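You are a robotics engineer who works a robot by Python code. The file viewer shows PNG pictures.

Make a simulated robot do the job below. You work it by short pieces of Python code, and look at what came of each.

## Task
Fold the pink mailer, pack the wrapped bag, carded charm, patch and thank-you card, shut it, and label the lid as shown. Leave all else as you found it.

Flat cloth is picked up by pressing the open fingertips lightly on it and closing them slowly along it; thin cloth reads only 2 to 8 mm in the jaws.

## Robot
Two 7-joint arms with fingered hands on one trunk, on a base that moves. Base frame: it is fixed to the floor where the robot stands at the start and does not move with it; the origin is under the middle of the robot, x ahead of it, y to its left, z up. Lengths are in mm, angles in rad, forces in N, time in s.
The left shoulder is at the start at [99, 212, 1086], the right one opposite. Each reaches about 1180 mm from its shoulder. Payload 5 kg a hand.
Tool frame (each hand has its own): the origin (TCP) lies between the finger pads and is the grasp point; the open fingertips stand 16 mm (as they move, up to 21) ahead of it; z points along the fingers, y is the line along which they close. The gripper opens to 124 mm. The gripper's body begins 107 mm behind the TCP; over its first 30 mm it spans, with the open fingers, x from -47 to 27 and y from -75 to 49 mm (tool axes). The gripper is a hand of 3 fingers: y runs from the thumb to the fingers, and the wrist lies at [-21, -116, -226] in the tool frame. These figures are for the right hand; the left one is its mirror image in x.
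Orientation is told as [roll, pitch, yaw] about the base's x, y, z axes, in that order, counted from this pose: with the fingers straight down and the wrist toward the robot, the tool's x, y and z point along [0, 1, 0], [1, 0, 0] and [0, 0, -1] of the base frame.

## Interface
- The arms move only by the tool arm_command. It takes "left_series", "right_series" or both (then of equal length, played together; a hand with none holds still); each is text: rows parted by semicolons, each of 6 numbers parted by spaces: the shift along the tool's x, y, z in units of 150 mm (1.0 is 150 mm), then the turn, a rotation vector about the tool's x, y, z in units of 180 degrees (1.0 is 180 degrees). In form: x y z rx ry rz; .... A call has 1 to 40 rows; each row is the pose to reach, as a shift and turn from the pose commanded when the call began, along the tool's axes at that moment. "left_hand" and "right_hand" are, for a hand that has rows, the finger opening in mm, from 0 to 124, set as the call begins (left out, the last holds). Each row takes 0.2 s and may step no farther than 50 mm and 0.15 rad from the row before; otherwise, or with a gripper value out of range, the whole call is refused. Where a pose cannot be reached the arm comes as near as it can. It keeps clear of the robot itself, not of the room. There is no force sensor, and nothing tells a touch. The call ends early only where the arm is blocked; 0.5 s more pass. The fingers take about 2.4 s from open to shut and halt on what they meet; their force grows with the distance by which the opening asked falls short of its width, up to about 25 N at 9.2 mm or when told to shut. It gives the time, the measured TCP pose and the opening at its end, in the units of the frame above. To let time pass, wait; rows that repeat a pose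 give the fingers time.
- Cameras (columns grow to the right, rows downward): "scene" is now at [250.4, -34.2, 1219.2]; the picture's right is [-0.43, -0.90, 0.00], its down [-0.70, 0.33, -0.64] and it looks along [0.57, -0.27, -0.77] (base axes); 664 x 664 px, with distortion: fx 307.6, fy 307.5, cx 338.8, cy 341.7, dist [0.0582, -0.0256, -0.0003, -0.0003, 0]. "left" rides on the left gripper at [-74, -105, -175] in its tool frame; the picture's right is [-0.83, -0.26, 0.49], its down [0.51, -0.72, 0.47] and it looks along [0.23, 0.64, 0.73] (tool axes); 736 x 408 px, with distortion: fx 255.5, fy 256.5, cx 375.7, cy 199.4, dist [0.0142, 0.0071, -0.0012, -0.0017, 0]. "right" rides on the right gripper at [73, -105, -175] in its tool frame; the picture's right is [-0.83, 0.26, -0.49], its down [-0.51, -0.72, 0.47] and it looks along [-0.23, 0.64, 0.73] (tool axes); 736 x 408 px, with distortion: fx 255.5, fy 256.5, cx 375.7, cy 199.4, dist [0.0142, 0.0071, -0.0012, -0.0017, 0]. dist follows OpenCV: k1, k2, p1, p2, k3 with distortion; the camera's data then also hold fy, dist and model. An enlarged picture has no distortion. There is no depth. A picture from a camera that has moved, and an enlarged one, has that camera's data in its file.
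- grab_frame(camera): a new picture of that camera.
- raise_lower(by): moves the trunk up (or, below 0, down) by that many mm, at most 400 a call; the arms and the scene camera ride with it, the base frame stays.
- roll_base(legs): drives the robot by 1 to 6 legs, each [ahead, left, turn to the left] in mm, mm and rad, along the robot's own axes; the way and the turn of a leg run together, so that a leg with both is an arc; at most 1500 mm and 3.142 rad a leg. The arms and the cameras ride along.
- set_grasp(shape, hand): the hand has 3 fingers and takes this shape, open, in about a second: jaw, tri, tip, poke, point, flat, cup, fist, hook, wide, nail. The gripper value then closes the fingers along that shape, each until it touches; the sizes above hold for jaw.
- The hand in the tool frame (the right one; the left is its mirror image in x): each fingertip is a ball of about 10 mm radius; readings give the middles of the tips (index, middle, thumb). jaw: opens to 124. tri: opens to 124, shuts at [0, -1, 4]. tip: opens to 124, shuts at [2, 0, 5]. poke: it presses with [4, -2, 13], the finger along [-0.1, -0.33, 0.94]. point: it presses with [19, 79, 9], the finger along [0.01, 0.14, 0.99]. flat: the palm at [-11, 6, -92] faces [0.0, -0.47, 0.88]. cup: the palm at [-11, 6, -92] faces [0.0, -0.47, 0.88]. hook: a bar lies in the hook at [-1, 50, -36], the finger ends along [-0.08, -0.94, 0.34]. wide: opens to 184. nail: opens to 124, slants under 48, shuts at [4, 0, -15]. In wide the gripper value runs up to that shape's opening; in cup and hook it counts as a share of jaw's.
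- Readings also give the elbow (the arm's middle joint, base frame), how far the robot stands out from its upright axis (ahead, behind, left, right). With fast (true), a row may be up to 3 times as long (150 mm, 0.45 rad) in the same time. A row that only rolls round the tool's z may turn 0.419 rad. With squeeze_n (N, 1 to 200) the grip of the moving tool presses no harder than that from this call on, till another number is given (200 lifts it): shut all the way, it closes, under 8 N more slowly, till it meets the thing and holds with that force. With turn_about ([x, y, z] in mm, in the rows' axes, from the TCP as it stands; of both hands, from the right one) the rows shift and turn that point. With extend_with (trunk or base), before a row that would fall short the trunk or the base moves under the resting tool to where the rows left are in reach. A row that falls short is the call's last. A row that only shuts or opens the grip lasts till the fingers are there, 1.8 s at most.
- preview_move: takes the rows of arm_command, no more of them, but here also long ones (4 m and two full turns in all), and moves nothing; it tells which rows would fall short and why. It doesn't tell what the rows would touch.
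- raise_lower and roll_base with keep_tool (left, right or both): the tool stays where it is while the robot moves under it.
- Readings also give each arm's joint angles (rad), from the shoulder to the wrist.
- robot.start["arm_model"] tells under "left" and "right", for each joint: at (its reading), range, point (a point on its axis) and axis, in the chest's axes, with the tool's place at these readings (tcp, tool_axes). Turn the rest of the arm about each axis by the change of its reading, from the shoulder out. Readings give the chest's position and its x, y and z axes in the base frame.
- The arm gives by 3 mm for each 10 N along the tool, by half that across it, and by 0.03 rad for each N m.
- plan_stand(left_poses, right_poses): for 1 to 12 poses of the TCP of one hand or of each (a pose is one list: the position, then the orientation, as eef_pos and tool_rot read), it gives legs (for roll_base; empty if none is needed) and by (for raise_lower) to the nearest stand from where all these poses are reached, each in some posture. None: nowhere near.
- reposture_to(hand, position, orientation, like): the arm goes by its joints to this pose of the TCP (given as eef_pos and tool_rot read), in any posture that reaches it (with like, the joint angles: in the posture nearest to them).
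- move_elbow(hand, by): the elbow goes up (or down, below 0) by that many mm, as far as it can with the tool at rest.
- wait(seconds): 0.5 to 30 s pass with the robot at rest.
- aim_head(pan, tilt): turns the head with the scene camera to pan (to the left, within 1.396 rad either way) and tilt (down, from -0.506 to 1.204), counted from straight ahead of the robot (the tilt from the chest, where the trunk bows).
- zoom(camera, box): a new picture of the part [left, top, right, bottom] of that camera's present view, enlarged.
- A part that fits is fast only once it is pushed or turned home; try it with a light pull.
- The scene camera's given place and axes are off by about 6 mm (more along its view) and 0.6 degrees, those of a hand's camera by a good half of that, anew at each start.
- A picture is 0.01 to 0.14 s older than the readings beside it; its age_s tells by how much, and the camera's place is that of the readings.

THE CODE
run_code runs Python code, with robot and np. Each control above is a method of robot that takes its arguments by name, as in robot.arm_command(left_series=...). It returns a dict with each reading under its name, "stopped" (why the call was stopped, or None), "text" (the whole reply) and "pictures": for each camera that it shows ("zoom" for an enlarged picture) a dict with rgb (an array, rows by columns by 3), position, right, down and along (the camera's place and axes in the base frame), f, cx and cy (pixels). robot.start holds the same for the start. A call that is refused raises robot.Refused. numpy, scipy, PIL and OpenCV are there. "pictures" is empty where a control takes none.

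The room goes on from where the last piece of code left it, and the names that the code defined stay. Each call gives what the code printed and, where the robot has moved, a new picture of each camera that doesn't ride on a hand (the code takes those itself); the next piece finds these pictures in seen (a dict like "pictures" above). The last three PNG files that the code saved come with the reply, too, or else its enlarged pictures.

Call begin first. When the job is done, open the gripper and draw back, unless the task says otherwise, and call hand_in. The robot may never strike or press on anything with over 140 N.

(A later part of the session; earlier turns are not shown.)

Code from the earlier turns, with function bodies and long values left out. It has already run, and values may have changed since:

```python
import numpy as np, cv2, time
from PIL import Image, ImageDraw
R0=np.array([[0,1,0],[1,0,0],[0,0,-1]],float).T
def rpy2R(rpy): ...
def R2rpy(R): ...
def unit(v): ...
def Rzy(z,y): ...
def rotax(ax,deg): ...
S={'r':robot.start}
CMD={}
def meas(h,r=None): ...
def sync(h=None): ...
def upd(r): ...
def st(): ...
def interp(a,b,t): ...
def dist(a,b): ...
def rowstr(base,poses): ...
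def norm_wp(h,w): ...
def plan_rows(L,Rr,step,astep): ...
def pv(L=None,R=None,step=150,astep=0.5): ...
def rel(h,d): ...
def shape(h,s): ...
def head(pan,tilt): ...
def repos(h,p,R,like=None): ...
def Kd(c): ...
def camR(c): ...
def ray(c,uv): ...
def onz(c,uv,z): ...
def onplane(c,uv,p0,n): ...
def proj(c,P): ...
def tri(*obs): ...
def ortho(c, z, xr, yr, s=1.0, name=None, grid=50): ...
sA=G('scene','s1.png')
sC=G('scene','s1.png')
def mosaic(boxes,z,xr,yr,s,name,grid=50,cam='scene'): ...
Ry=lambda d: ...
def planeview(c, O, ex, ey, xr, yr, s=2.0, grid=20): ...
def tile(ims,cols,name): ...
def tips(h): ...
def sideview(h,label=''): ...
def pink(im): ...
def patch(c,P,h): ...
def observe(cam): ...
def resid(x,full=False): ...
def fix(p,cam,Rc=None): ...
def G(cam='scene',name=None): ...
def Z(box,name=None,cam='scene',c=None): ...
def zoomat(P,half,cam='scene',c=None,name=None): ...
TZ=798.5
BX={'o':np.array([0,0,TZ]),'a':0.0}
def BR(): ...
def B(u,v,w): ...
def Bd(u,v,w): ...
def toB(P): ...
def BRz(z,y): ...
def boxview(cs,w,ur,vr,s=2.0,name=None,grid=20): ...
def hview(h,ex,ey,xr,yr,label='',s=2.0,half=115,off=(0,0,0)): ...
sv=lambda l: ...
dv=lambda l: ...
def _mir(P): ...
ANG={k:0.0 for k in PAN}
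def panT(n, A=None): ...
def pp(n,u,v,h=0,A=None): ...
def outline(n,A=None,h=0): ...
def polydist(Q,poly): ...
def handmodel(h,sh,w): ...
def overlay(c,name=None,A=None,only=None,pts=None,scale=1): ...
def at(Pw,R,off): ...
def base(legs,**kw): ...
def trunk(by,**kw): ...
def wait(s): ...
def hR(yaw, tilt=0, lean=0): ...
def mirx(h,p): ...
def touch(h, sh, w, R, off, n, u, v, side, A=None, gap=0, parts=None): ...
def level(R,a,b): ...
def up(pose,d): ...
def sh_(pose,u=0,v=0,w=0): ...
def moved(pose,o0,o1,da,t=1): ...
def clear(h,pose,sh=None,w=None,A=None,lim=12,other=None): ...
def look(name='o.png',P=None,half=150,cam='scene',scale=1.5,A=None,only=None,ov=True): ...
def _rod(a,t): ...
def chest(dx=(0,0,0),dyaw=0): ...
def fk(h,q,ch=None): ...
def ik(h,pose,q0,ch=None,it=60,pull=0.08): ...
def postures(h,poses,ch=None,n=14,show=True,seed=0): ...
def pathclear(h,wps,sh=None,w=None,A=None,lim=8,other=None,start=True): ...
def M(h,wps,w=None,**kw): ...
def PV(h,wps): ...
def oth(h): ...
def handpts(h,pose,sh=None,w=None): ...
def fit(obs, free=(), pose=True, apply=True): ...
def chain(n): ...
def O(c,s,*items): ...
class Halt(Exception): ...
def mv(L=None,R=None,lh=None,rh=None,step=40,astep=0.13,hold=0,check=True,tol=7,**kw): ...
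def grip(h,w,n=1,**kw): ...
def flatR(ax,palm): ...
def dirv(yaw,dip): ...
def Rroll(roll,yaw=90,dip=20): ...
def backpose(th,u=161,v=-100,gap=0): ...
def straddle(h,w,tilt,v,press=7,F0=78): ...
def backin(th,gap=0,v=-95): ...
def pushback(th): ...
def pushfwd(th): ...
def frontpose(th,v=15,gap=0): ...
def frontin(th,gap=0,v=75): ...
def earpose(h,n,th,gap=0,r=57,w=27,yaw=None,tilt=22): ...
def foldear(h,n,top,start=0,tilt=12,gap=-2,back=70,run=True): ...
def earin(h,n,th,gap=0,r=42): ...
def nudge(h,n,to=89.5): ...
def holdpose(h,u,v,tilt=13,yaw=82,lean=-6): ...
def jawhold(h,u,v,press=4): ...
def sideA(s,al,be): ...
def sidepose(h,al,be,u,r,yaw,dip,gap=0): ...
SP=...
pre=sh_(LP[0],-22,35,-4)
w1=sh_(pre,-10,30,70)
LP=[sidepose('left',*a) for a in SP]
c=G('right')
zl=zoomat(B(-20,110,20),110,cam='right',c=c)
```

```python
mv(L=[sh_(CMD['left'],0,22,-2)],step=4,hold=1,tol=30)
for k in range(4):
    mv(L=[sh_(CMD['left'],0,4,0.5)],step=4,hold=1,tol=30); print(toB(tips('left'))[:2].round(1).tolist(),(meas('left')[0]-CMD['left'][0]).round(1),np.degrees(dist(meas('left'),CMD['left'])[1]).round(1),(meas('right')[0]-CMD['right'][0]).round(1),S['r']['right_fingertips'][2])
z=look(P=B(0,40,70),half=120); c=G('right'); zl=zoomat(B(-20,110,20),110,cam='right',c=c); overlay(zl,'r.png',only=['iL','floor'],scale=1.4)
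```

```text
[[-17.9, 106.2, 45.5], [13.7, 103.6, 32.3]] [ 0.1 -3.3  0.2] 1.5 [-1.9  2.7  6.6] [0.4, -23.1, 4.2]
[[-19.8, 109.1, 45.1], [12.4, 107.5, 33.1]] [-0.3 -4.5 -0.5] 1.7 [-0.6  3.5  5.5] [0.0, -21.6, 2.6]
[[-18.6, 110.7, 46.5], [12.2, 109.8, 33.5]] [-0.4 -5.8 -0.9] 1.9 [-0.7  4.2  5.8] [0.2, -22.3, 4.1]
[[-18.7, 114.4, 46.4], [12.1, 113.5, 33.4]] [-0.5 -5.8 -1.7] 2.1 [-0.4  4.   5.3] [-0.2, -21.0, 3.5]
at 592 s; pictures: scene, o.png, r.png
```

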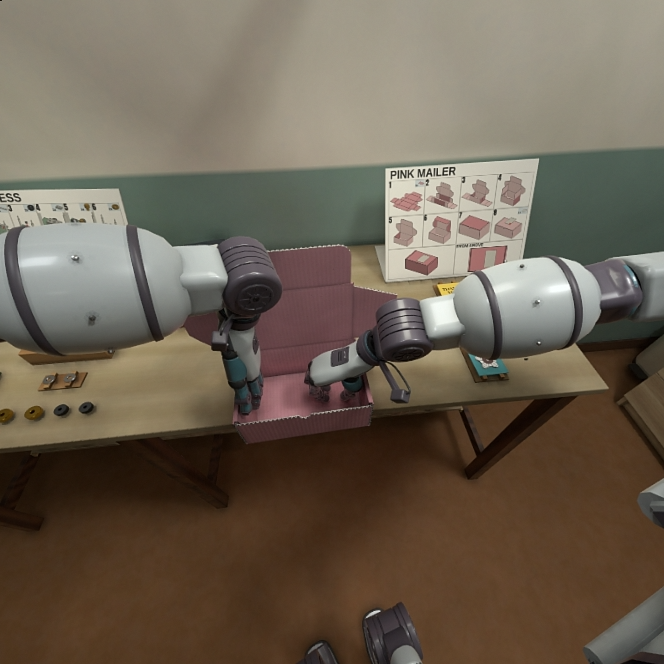

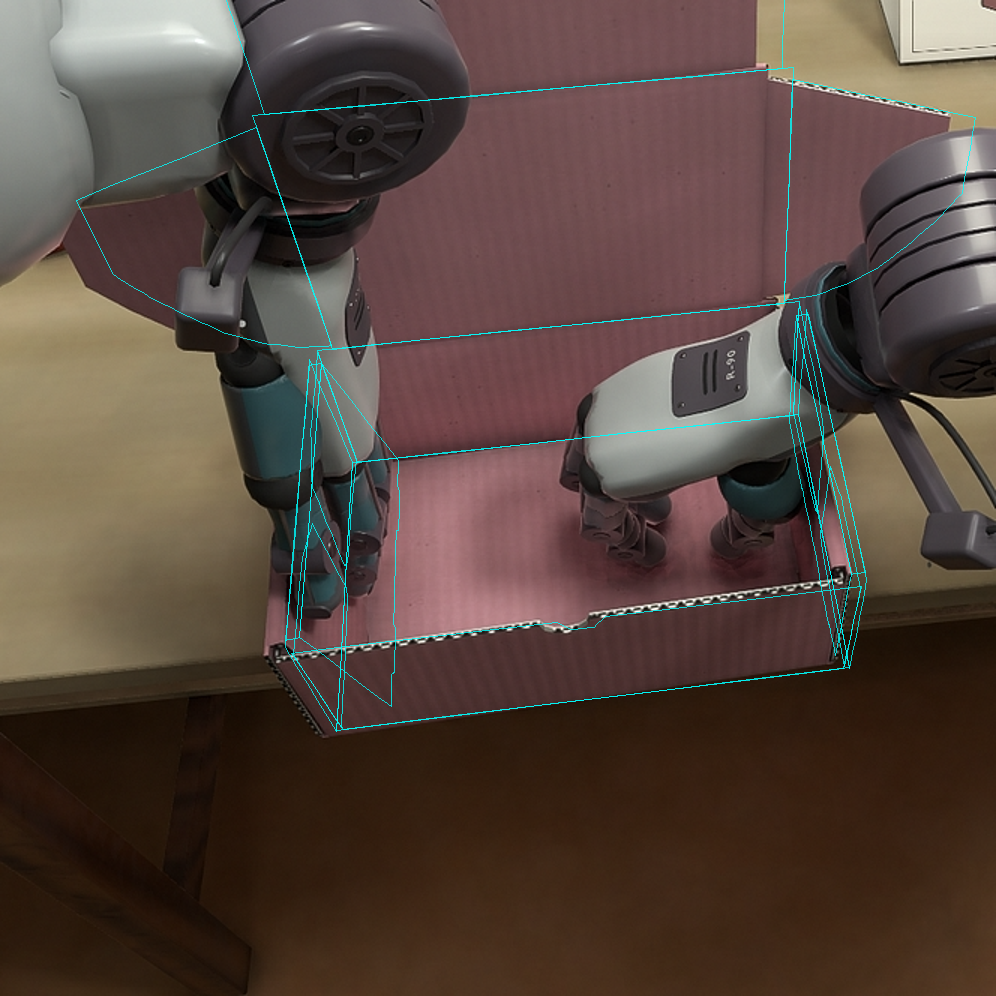

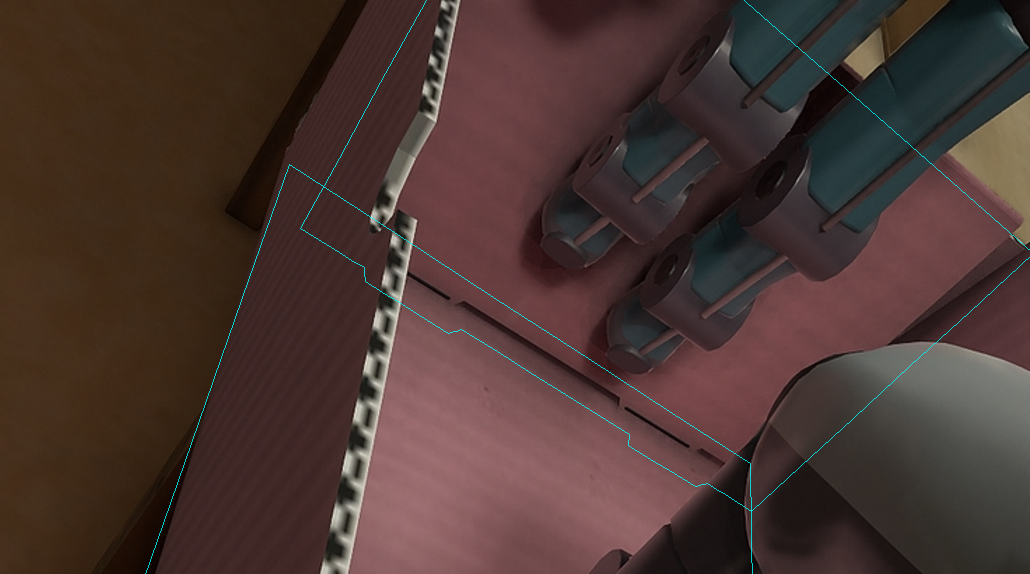

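```python
mv(L=[sh_(CMD['left'],0,3,0.5)],step=4,hold=1,tol=30); print(toB(tips('left'))[:2].round(1).tolist(),(meas('left')[0]-CMD['left'][0]).round(1))
mv(L=[sh_(CMD['left'],0,-34,3)],step=4,hold=2)
BX['o']=BX['o']+Bd(0,8,0); ANG.update(sideA('L',90,175))
c=G('right'); zl=zoomat(B(-20,110,20),110,cam='right',c=c); overlay(zl,'r.png',only=['iL','floor'],scale=1.4)
```

```text
[[-18.4, 116.8, 47.6], [12.0, 116.6, 33.2]] [ 0.3 -6.4 -1.4]
at 596 s; pictures: scene, r.png
```

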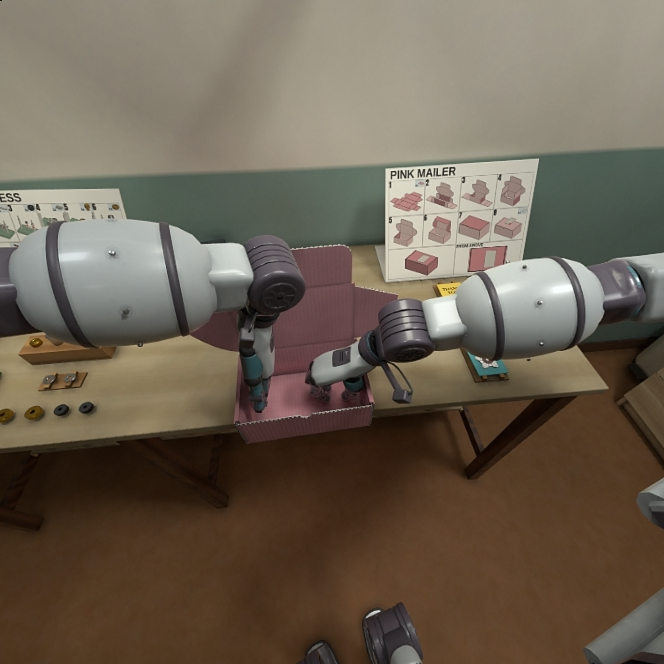

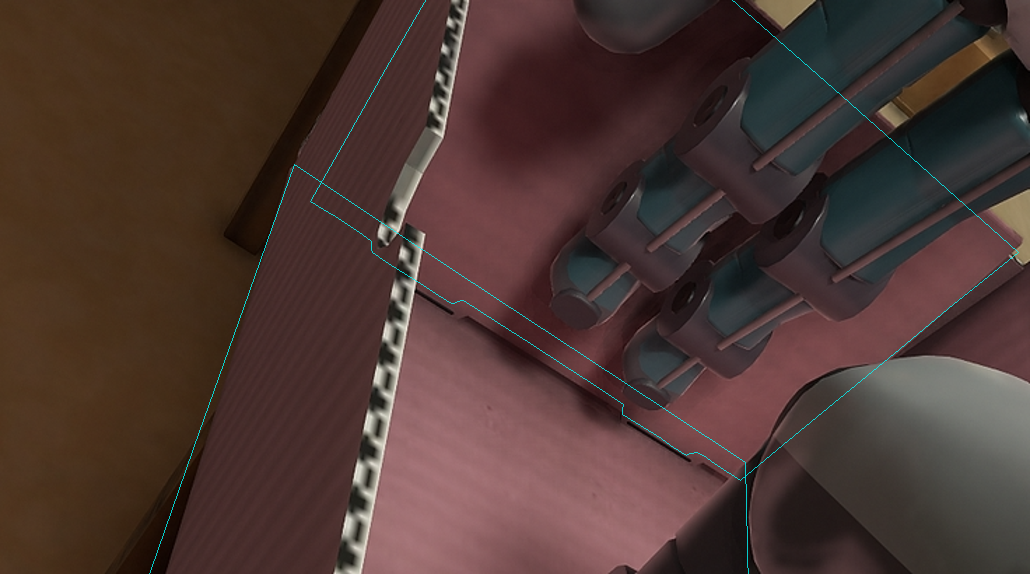

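```python
mv(L=[sh_(CMD['left'],0,-8,105)],step=15)
mv(L=[(B(-5,140,190),hR(-90,0,4))])
mv(R=[sh_(CMD['right'],0,4,16)],step=5); mv(R=[sh_(CMD['right'],0,6,110)],step=20); mv(R=[sh_(CMD['right'],0,-110,30)])
shape('left','jaw'); grip('left',50)
ANG.update(sideA('L',90,172))
z1=look('o1.png',P=B(0,20,70),half=140)
```

```text
at 608 s; pictures: scene, o1.png
```

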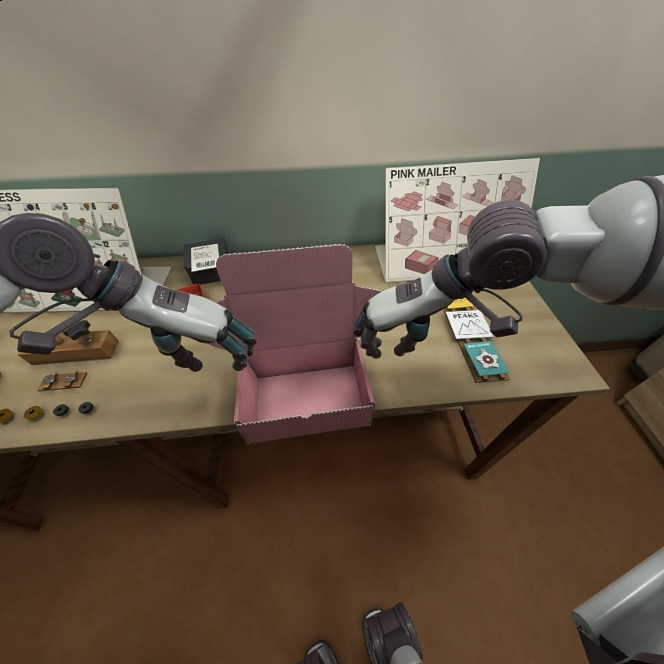

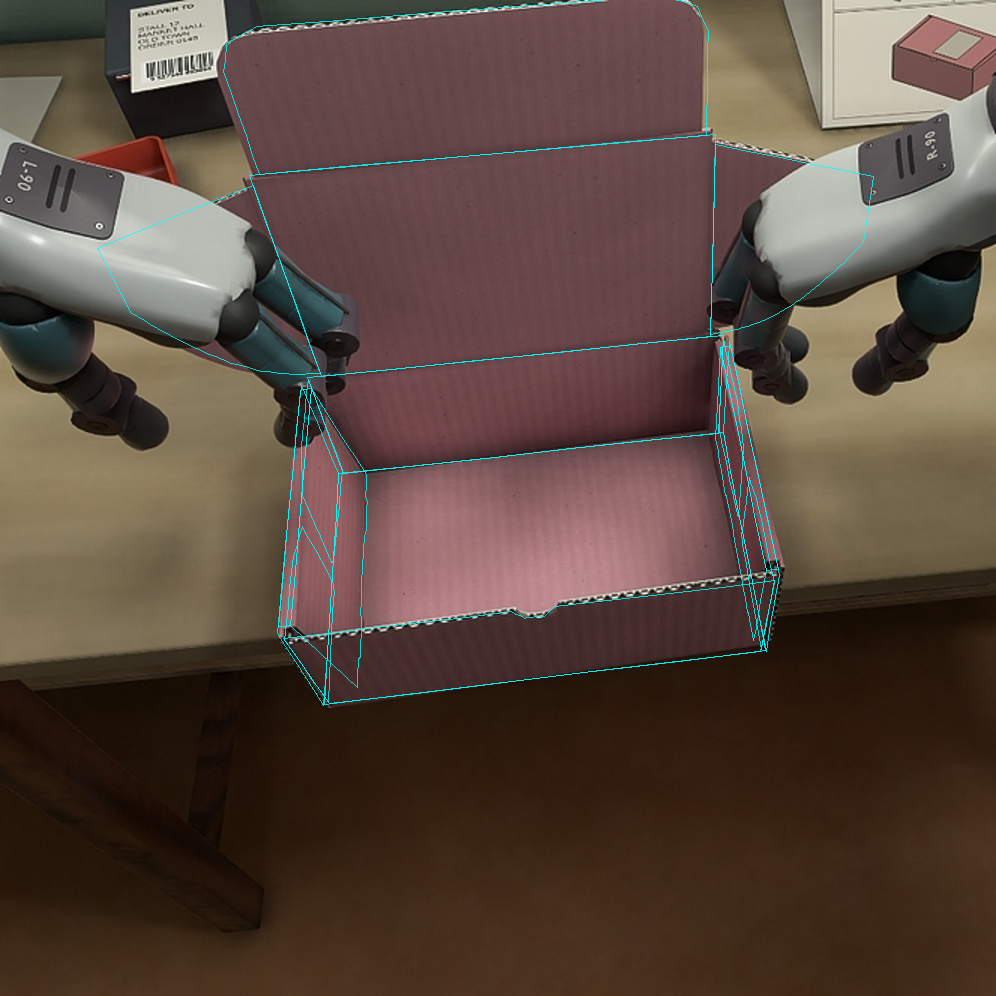

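```python
PQ=(B(2,123,32),hR(-90,0,4))
print(clear('left',PQ,lim=25),pathclear('left',[up(PQ,110),PQ]))
mv(L=[up(PQ,110),PQ],step=20,hold=2); print((meas('left')[0]-CMD['left'][0]).round(1))
for w in (26,12,0):
    grip('left',w,n=2); tp=np.array(S['r']['left_fingertips']); print(S['r']['left_width'],(tp[0,1]+tp[1,1])/2-tp[2,1]-20,(meas('left')[0]-CMD['left'][0]).round(1))
ANG.update(sideA('L',90,180))
c=G('right'); zl=zoomat(B(0,120,10),75,cam='right',c=c,name='r1.png')
grip('left',45); wait(1.5)
c=G('right'); zl=zoomat(B(0,120,10),75,cam='right',c=c,name='r2.png')
z=look(P=B(0,20,70),half=140)
```

```text
{'floor': (12.3, 'index'), 'eFL': (23.2, 'thumb'), 'eBL': (21.9, 'thumb'), 'oL': (17.6, 'thumb'), 'sL': (17.6, 'thumb'), 'iL': (12.1, 'index'), 'table': (15.1, 'index')} {}
[ 0.8  0.3 -0.8]
26.2 25.15 [ 0.7  0.1 -0.6]
15.6 9.05 [ 0.7  0.1 -0.8]
9.0 4.449999999999999 [ 0.8 -0.  -0.8]
at 618 s; pictures: scene, r1.png, r2.png, o.png
```

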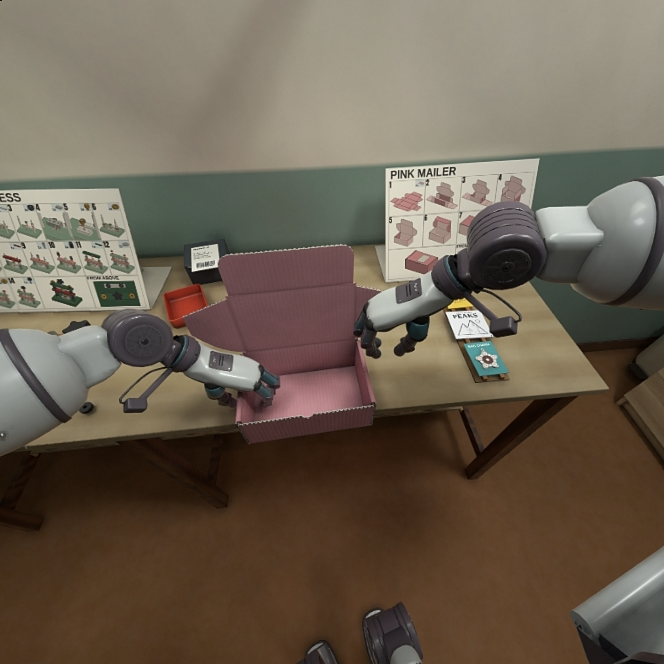

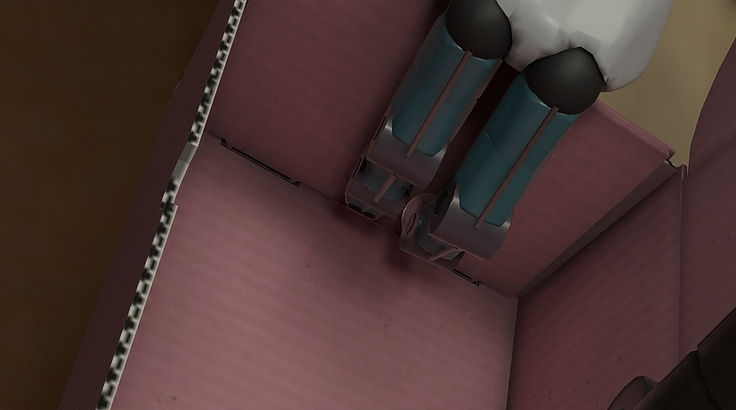

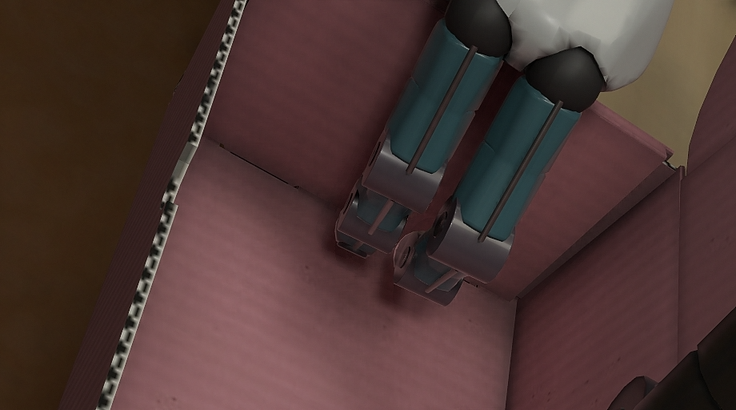

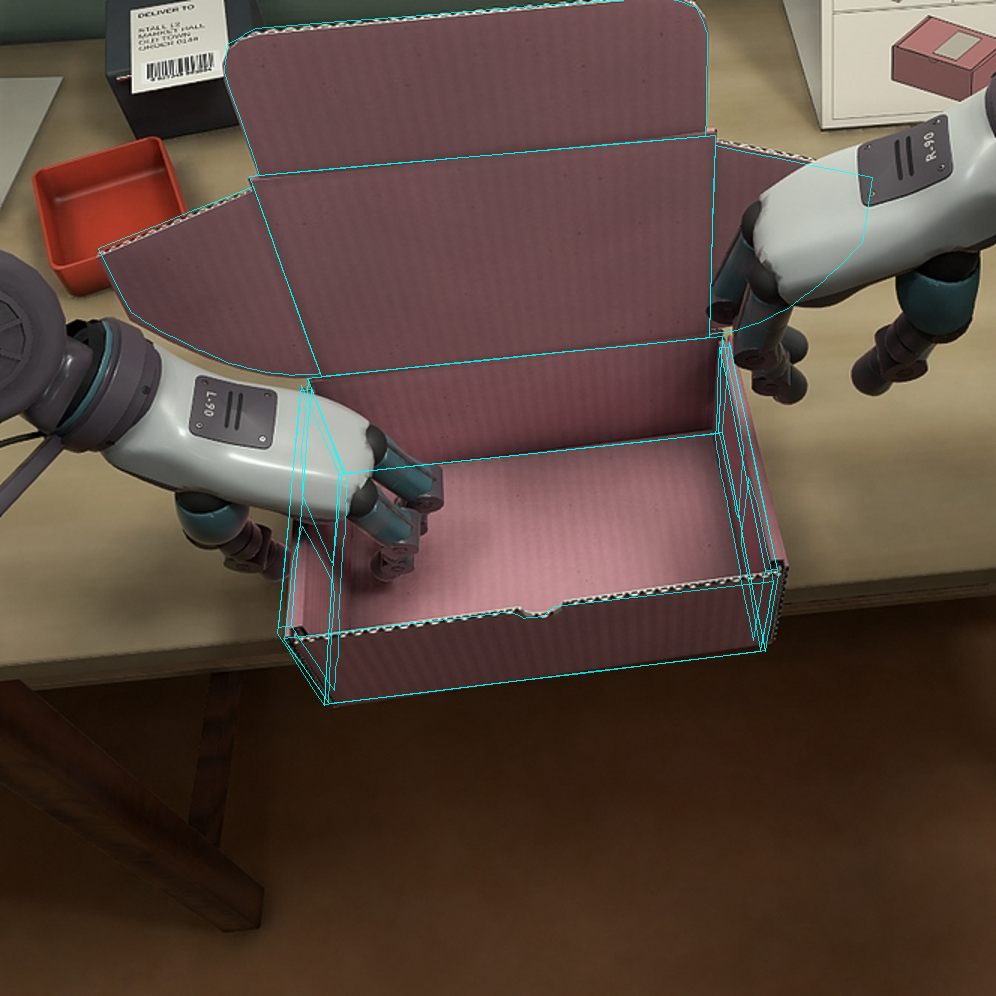

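```python
BX['o']=BX['o']+Bd(0,-2.5,0)
grip('right',45)
PL=(B(0,125.5,72),hR(-90,0,4)); PR=(B(0,-126,72),hR(90,0,-4))
print(pathclear('right',[up(PR,70),PR]))
mv(L=[PL,PL],R=[up(PR,70),PR],step=20,hold=1)
mv(L=[CMD['left']],R=[CMD['right']],lh=0,rh=0,hold=6); print(S['r']['left_width'],S['r']['right_width'])
o0=BX['o'].copy(); o1=np.array([565,-50,TZ]); da=0-BX['a']
L0,Rr0=up(PL,5),up(PR,5); ts=np.linspace(0,1,8)
mv(L=[moved(L0,o0,o1,da,t) for t in ts]+[moved(PL,o0,o1,da)],R=[moved(Rr0,o0,o1,da,t) for t in ts]+[moved(PR,o0,o1,da)],hold=1)
BX['o']=o1; BX['a']+=da
mv(L=[CMD['left']],R=[CMD['right']],lh=45,rh=45,hold=5)
mv(L=[up(CMD['left'],70),sh_(CMD['left'],-60,170,130)],R=[up(CMD['right'],70),sh_(CMD['right'],-40,-170,130)],step=25)
z=look(P=B(0,0,100),half=140)
```

```text
{}
5.9 4.0
at 632 s; pictures: scene, o.png
```

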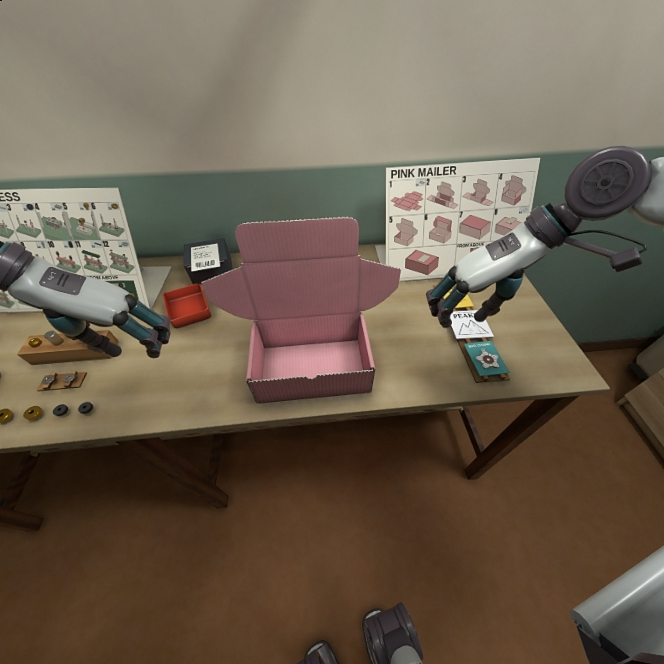

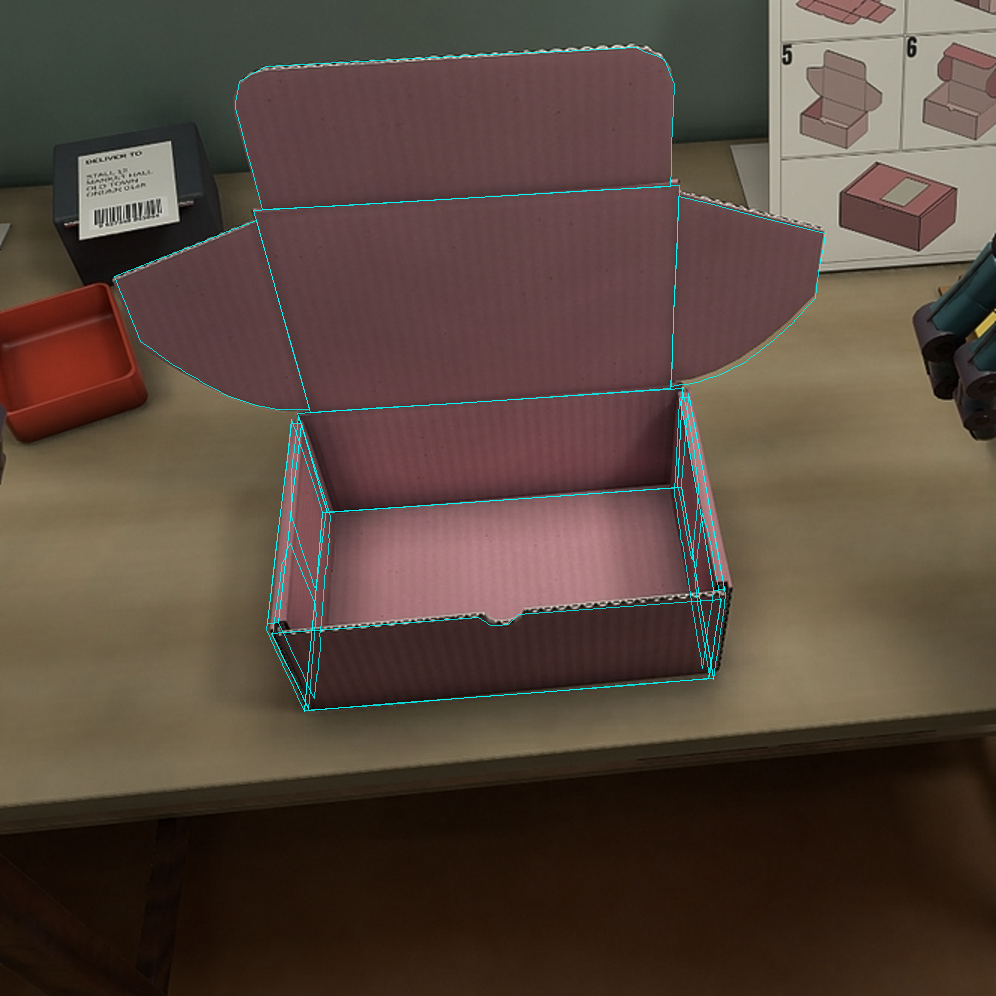

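```python
mv(L=[(np.array([420,330,1080.]),Ry(-30)@R0)],R=[(np.array([560,-420,1100.]),Ry(60)@R0)]); st()
head(0.65,0.6)
c1=G('scene','s.png'); print(S['r']['stands out'])
```

```text
left p [ 421.   330.  1081.2] z [-0. -0. -1.] y [ 0.87 -0.5  -0.  ] w 45.3 jaw err [1.  0.  1.2] 0.2 elb [ -75.  578. 1276.] q [ 1.88  1.37 -1.4   2.18  1.62 -1.   -0.04]
right p [ 563.2 -418.1 1098.2] z [-0. -0. -1.] y [ 0.5   0.87 -0.  ] w 46.0 jaw err [ 3.2  1.9 -1.8] 0.3 elb [ 156. -773. 1300.] q [ 1.82  1.81 -1.34  2.15  1.91 -1.03 -0.45]
clock 635.2 base [-44.3, -117.2, 0.313] trunk [-472.0, 92.0]
[656.0, 260.0, 757.0, 761.0]
at 637 s; pictures: scene, s.png
```

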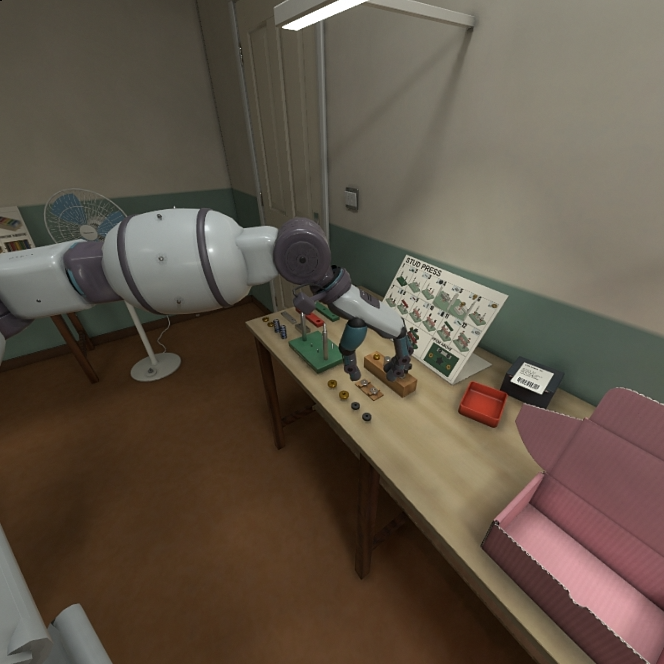

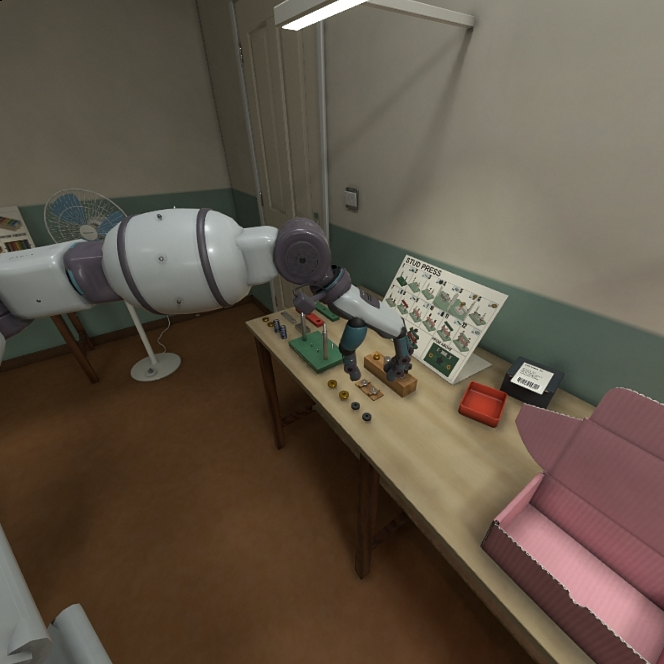

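```python
print('fan',onz(c1,(155,366),10),'table corner',onz(c1,(246,321),TZ),'bag',onz(fix(sA,'scene'),(331,266),835),onz(fix(sC,'scene'),(497,330),835))
print('other table leg',onz(c1,(96,381),0))
print('lamp',tri((c1,(470,22)),(fix(sC,'scene'),(650,0))))
print('post tops',tri((fix(sA,'scene'),(252,262)),(c1,(303,313))),tri((fix(sA,'scene'),(279,278)),(c1,(325,324))))
print('card corners',tri((fix(sA,'scene'),(383,200)),(c1,(405,254))),tri((fix(sA,'scene'),(515,227)),(c1,(508,294))))
```

```text
fan [  19.676 2270.238   10.   ] table corner [ 429.257 1141.469  798.5  ] bag [888.192 949.492 835.   ] [880.77  945.299 835.   ]
other table leg [-338.169 2336.25     0.   ]
lamp (array([ 988.439,  772.203, 1630.36 ]), [66.2, 66.2])
post tops (array([509.741, 762.131, 984.976]), [5.4, 5.4]) (array([551.786, 709.178, 953.688]), [0.9, 0.9])
card corners (array([ 993.494,  818.082, 1058.83 ]), [4.2, 4.2]) (array([ 968.76 ,  391.039, 1060.994]), [1.8, 1.8])
at 637 s; pictures: none, as the robot has not moved
```

```python
mv(L=[up(CMD['left'],110)],R=[up(CMD['right'],110)])
def goto(x,y,hd,**kw):
    bx,by,bh=S['r']['robot x, y, heading']; d=rotax([0,0,1],-np.degrees(bh))@np.array([x-bx,y-by,0]); dh=np.radians(hd)-bh
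    if abs(dh)>0.02:
        base([[0,0,dh]],**kw); bx,by,bh=S['r']['robot x, y, heading']; d=rotax([0,0,1],-np.degrees(bh))@np.array([x-bx,y-by,0])
    if np.linalg.norm(d)>8: base([[d[0],d[1],0]],**kw)
    print('base',S['r']['robot x, y, heading'])
goto(-44,820,0); goto(60,820,0)
head(0.15,0.8); st()
c1=G('scene'); z1=zoomat([885,948,830],75,c=c1,name='z1.png')
```

```text
base [-46.2, 797.7, 0.008]
base [61.9, 818.5, 0.008]
left p [ 644.7 1104.4 1191. ] z [-0. -0. -1.] y [ 0.67 -0.74 -0.  ] w 45.3 jaw err [-0.3  0.6  0.3] 0.0 elb [ 267. 1491. 1298.] q [ 2.06  1.33 -1.33  2.13  1.78 -1.18 -0.02]
right p [ 548.7  349.3 1209.2] z [-0.01  0.   -1.  ] y [ 0.74  0.67 -0.  ] w 46.0 jaw err [ 0.8  0.1 -0.6] 0.1 elb [  77.  135. 1300.] q [ 1.9   1.76 -1.13  2.1   1.99 -1.27 -0.36]
clock 651.7 base [61.9, 818.5, 0.008] trunk [-469.0, 95.0]
at 652 s; pictures: scene, z1.png
```

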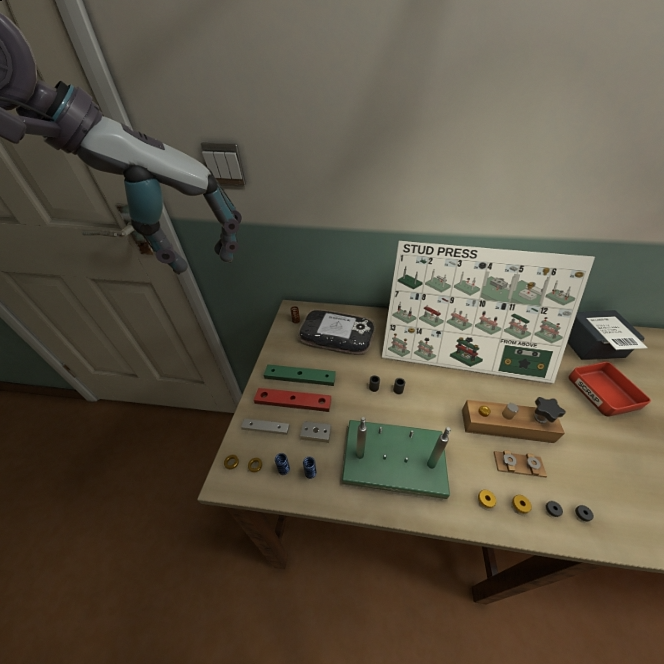

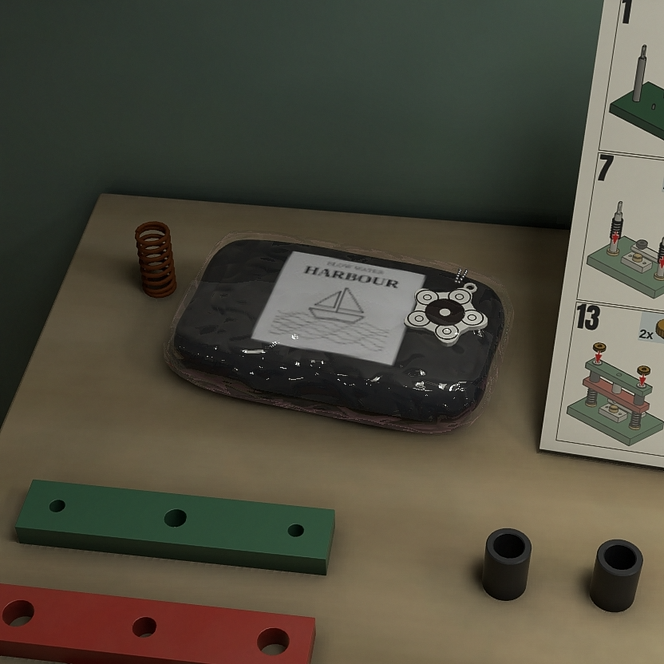

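```python
mv(L=[(np.array([740,1090,1030.]),Ry(-10)@R0)],lh=124); st()
c2=G('left'); z2=zoomat([885,948,830],130,cam='left',c=c2,name='z2.png')
c1=G('scene'); z1=zoomat([885,948,830],56,c=c1,name='z1.png')
```

```text
left p [ 739.7 1090.3 1030.1] z [-0. -0. -1.] y [ 0.99 -0.17  0.  ] w 121.0 jaw err [-0.3  0.3  0.1] 0.2 elb [ 334. 1464. 1255.] q [ 1.85  1.18 -1.47  2.11  1.04 -1.12  0.86]
right p [ 548.4  349.5 1209.5] z [-0. -0. -1.] y [ 0.74  0.67 -0.  ] w 46.0 jaw err [ 0.5  0.3 -0.3] 0.0 elb [  73.  134. 1302.] q [ 1.9   1.76 -1.13  2.1   1.99 -1.26 -0.36]
clock 653.5 base [61.9, 818.5, 0.008] trunk [-469.0, 95.0]
at 654 s; pictures: scene, z2.png, z1.png
```

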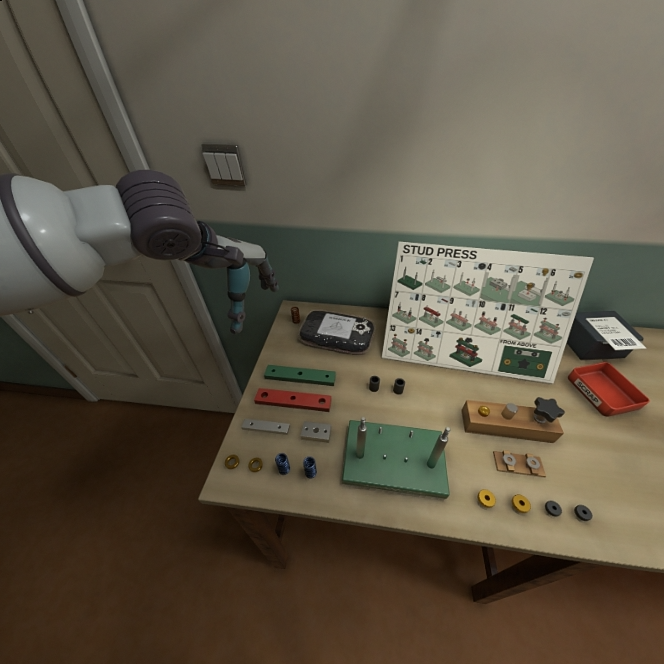

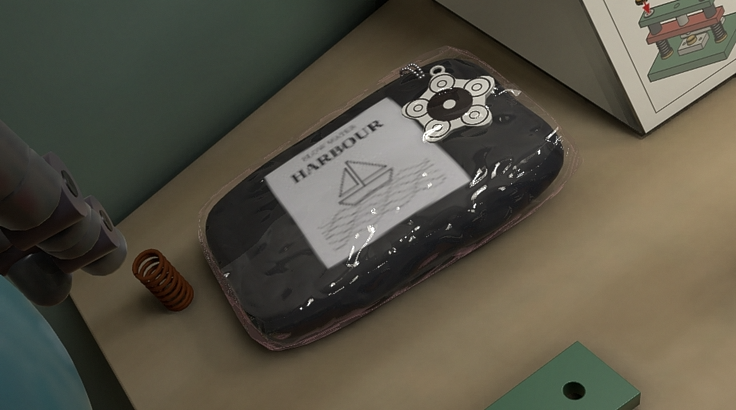

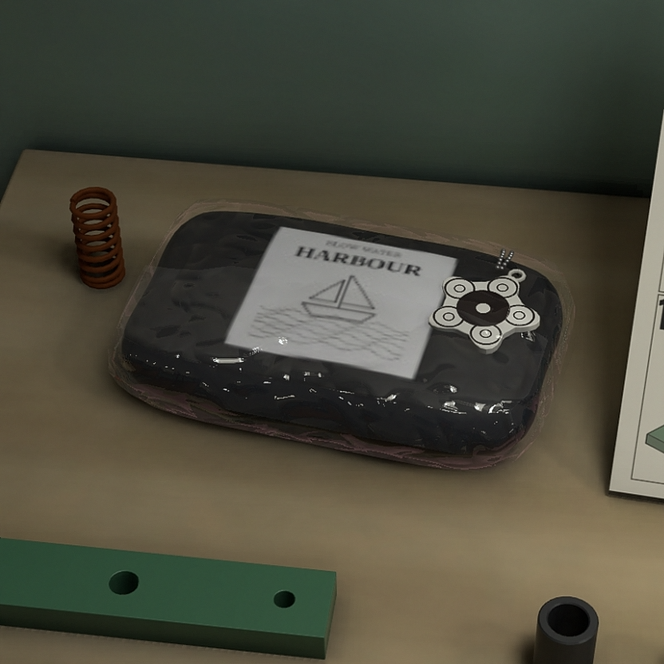

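```python
for nm,a,b in [('patch TL',(279,227),(264,178)),('patch BL',(224,343),(329,269)),('patch BR',(415,379),(472,184)),('charm',(483,308),(449,104)),('spring top',(93,200),(149,266)),('card corner',(608,494),(644,136)),('green',(337,572),(578,341))]:
    P,e=tri((z1,a),(z2,b)); print(nm,P.round(1),e)
a=ortho(z1,818,(770,1020),(800,1130),2.2,'a.png',grid=20); a=ortho(z2,818,(770,1020),(800,1130),2.2,'b.png',grid=20)
tile([Image.open('a.png'),Image.open('b.png')],2,'ab.png'); import os; os.remove('a.png'); os.remove('b.png')
```

```text
patch TL [946.  984.8 842.4] [0.3, 0.3]
patch BL [859.2 994.8 843.7] [0.2, 0.2]
patch BR [849.8 905.  840.7] [1.2, 1.2]
charm [898.5 878.3 845.2] [0.2, 0.2]
spring top [ 941.6 1078.3  851.3] [0.7, 0.7]
card corner [830.9 811.7 799.6] [0.2, 0.2]
green [757.  926.  812.5] [0.1, 0.1]
at 654 s; pictures: ab.png
```

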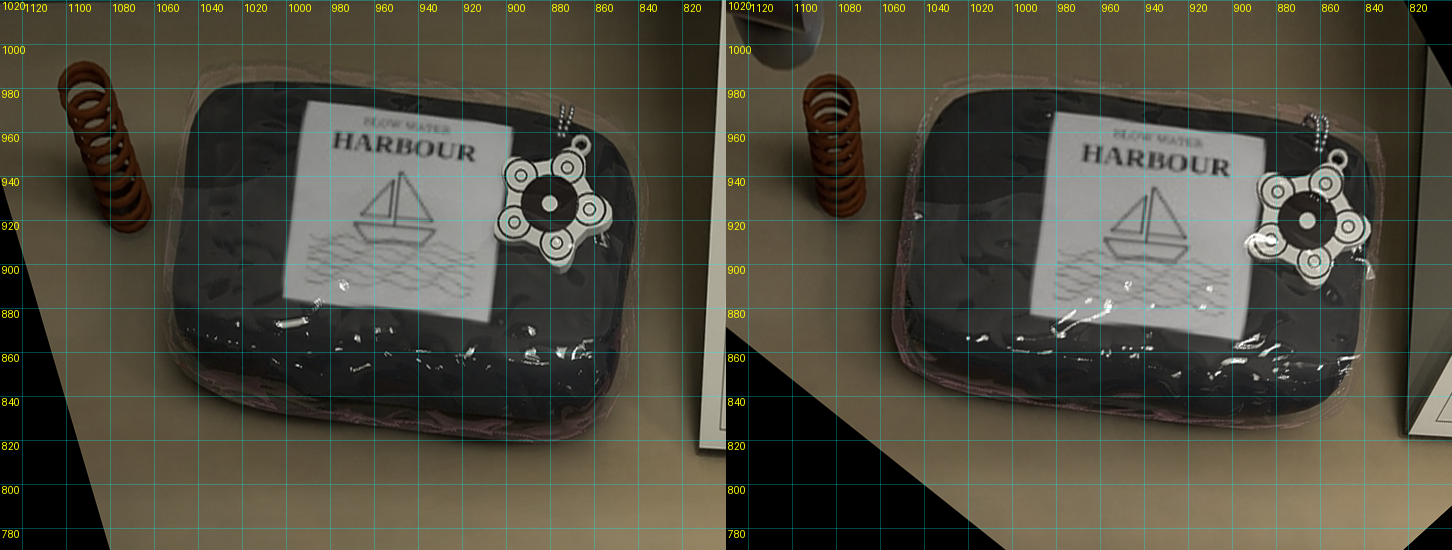

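```python
print(onz(z1,(24,150),TZ),onz(z1,(640,197),TZ),onz(z2,(115,226),TZ),onz(z2,(385,2),TZ))
shape('left','wide'); print(S['r']['left_width'],S['r']['left_fingertips'])
for w in (184,165,150,130,150,165):
    M('left',[CMD['left']],w,hold=5); print(w,S['r']['left_width'],S['r']['left_fingertips'])
```

```text
[1041.189 1149.138  798.5  ] [1048.743  806.427  798.5  ] [1044.961 1089.166  798.5  ] [1049.602  819.56   798.5  ]
176.8 [[-8.1, 100.6, -17.3], [15.8, 97.5, -15.0], [0.0, -102.8, -18.3]]
184 184.1 [[-9.4, 100.2, -18.8], [15.8, 101.9, -18.4], [0.0, -102.8, -18.3]]
165 165.2 [[-8.0, 92.0, -10.0], [15.8, 91.6, -9.2], [0.2, -92.7, -10.4]]
150 150.2 [[-8.7, 83.3, -3.3], [15.6, 83.8, -3.2], [0.1, -85.2, -5.0]]
130 132.4 [[-7.3, 73.8, 1.7], [15.6, 75.7, 2.5], [0.2, -75.1, 0.3]]
150 150.7 [[-7.1, 84.0, -4.2], [16.4, 84.6, -3.3], [-0.4, -85.6, -5.5]]
165 164.5 [[-8.9, 92.3, -10.0], [15.7, 92.4, -9.4], [-0.7, -94.0, -10.4]]
at 666 s; pictures: scene
```

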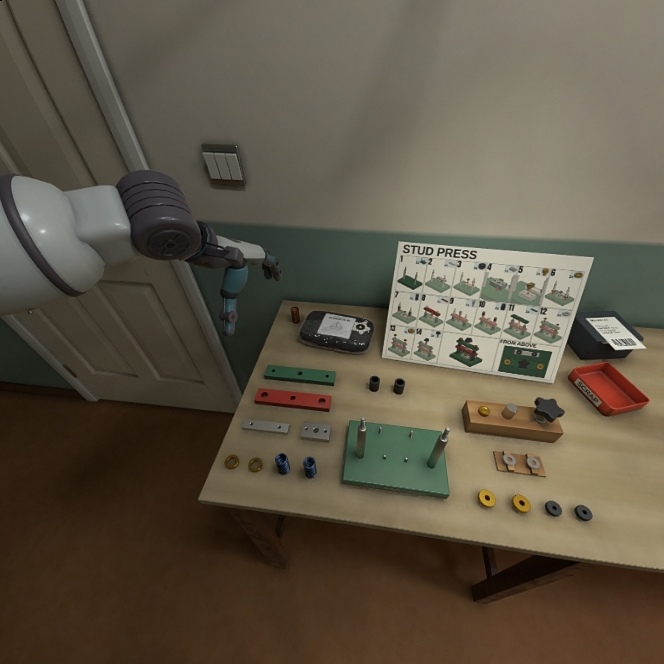

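```python
BAG_R=Ry(-6.6); BAG_C=np.array([897.5,946,821.])
Rg=BAG_R@rotax([1,0,0],-18)@R0
PG=at(BAG_C+BAG_R@np.array([0,45,3]),Rg,(2,0,1.5))
w1=(PG[0]-Rg[:,2]*0+np.array([0,0,130]),Rg)
print(PG[0],PV('left',[w1,PG]))
mv(L=[w1],step=30); st(); mv(L=[up(PG,40)],step=15,hold=1)
c2=G('left'); z2=zoomat(PG[0],170,cam='left',c=c2,name='z2.png')
z1=zoomat([885,968,850],70,name='z1.png'); print(tips('left'))
```

```text
[902.507 989.273 826.045] every row is in reach
left p [903.6 992.6 954.4] z [-0.04 -0.31 -0.95] y [ 0.99 -0.11 -0.  ] w 164.5 wide err [ 1.1  3.3 -1.6] 0.2 elb [ 454. 1371. 1200.] q [ 1.74  0.85 -1.47  1.61  1.19 -0.82  0.84]
right p [ 548.9  349.4 1209.3] z [-0.01  0.   -1.  ] y [ 0.74  0.67 -0.  ] w 46.0 jaw err [ 1.   0.2 -0.5] 0.1 elb [  75.  133. 1297.] q [ 1.9   1.75 -1.13  2.1   1.99 -1.26 -0.36]
clock 667.8 base [62.0, 818.5, 0.008] trunk [-469.0, 95.0]
[[ 994.508  974.275  879.771]
 [ 997.223  997.311  871.556]
 [ 810.289 1003.15   877.603]]
at 670 s; pictures: scene, z2.png, z1.png
```

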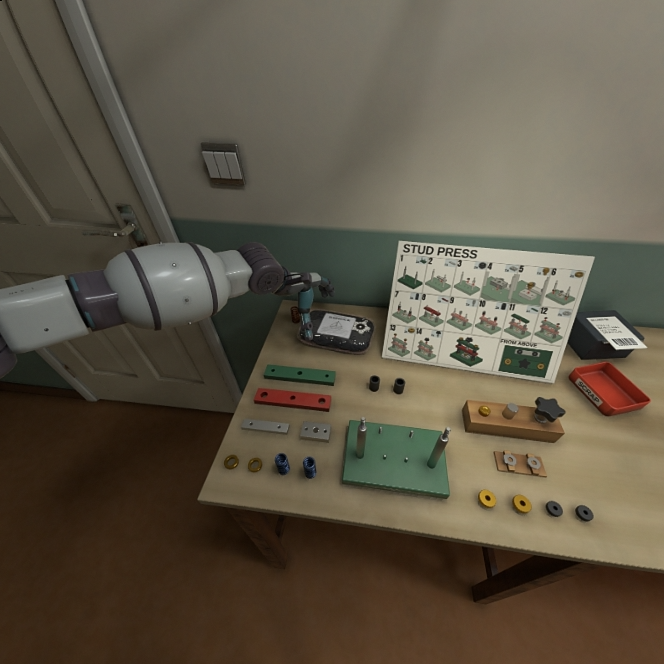

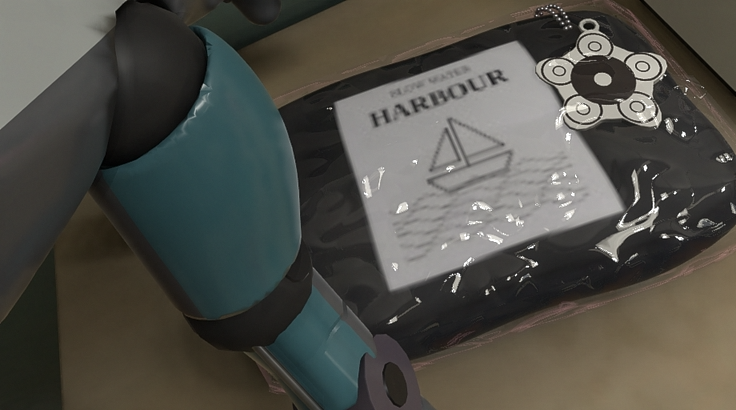

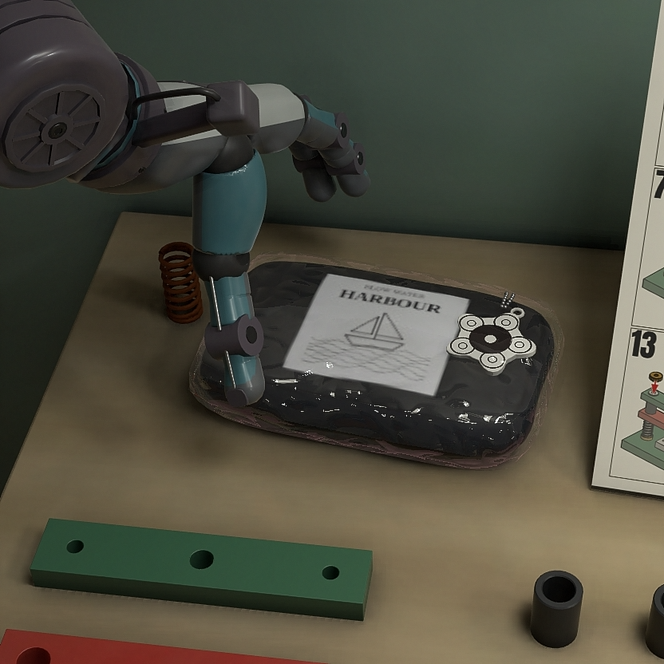

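```python
mv(L=[PG],step=10,hold=1); print((meas('left')[0]-PG[0]).round(1))
M('left',[PG],145,hold=3); print(S['r']['left_width'])
M('left',[PG],105,hold=8); print(S['r']['left_width'],S['r']['left_fingertips'],(meas('left')[0]-PG[0]).round(1)); print(tips('left'))
c2=G('left'); za=zoomat(BAG_C+[0,-30,20],170,cam='left',c=c2,name='z2.png')
mv(L=[up(PG,35)],step=6,hold=3); print(S['r']['left_width'],S['r']['left_fingertips'],(meas('left')[0]-CMD['left'][0]).round(1))
c2=G('left'); zb=zoomat(BAG_C+[0,-30,55],170,cam='left',c=c2,name='z3.png')
z1=zoomat([885,958,860],70,name='z1.png')
```

```text
[ 0.1  0.5 -1.4]
145.3
127.7 [[-9.2, 74.8, 2.2], [15.6, 72.3, 4.0], [0.3, -73.9, 2.1]] [-2.4  1.5  1.1]
[[973.359 972.998 827.952]
 [973.478 996.136 818.509]
 [826.632 998.766 824.937]]
127.7 [[-9.2, 74.8, 2.2], [15.6, 72.3, 4.0], [0.6, -74.0, 2.8]] [-0.3  0.9 -0.5]
at 677 s; pictures: scene, z2.png, z3.png, z1.png
```

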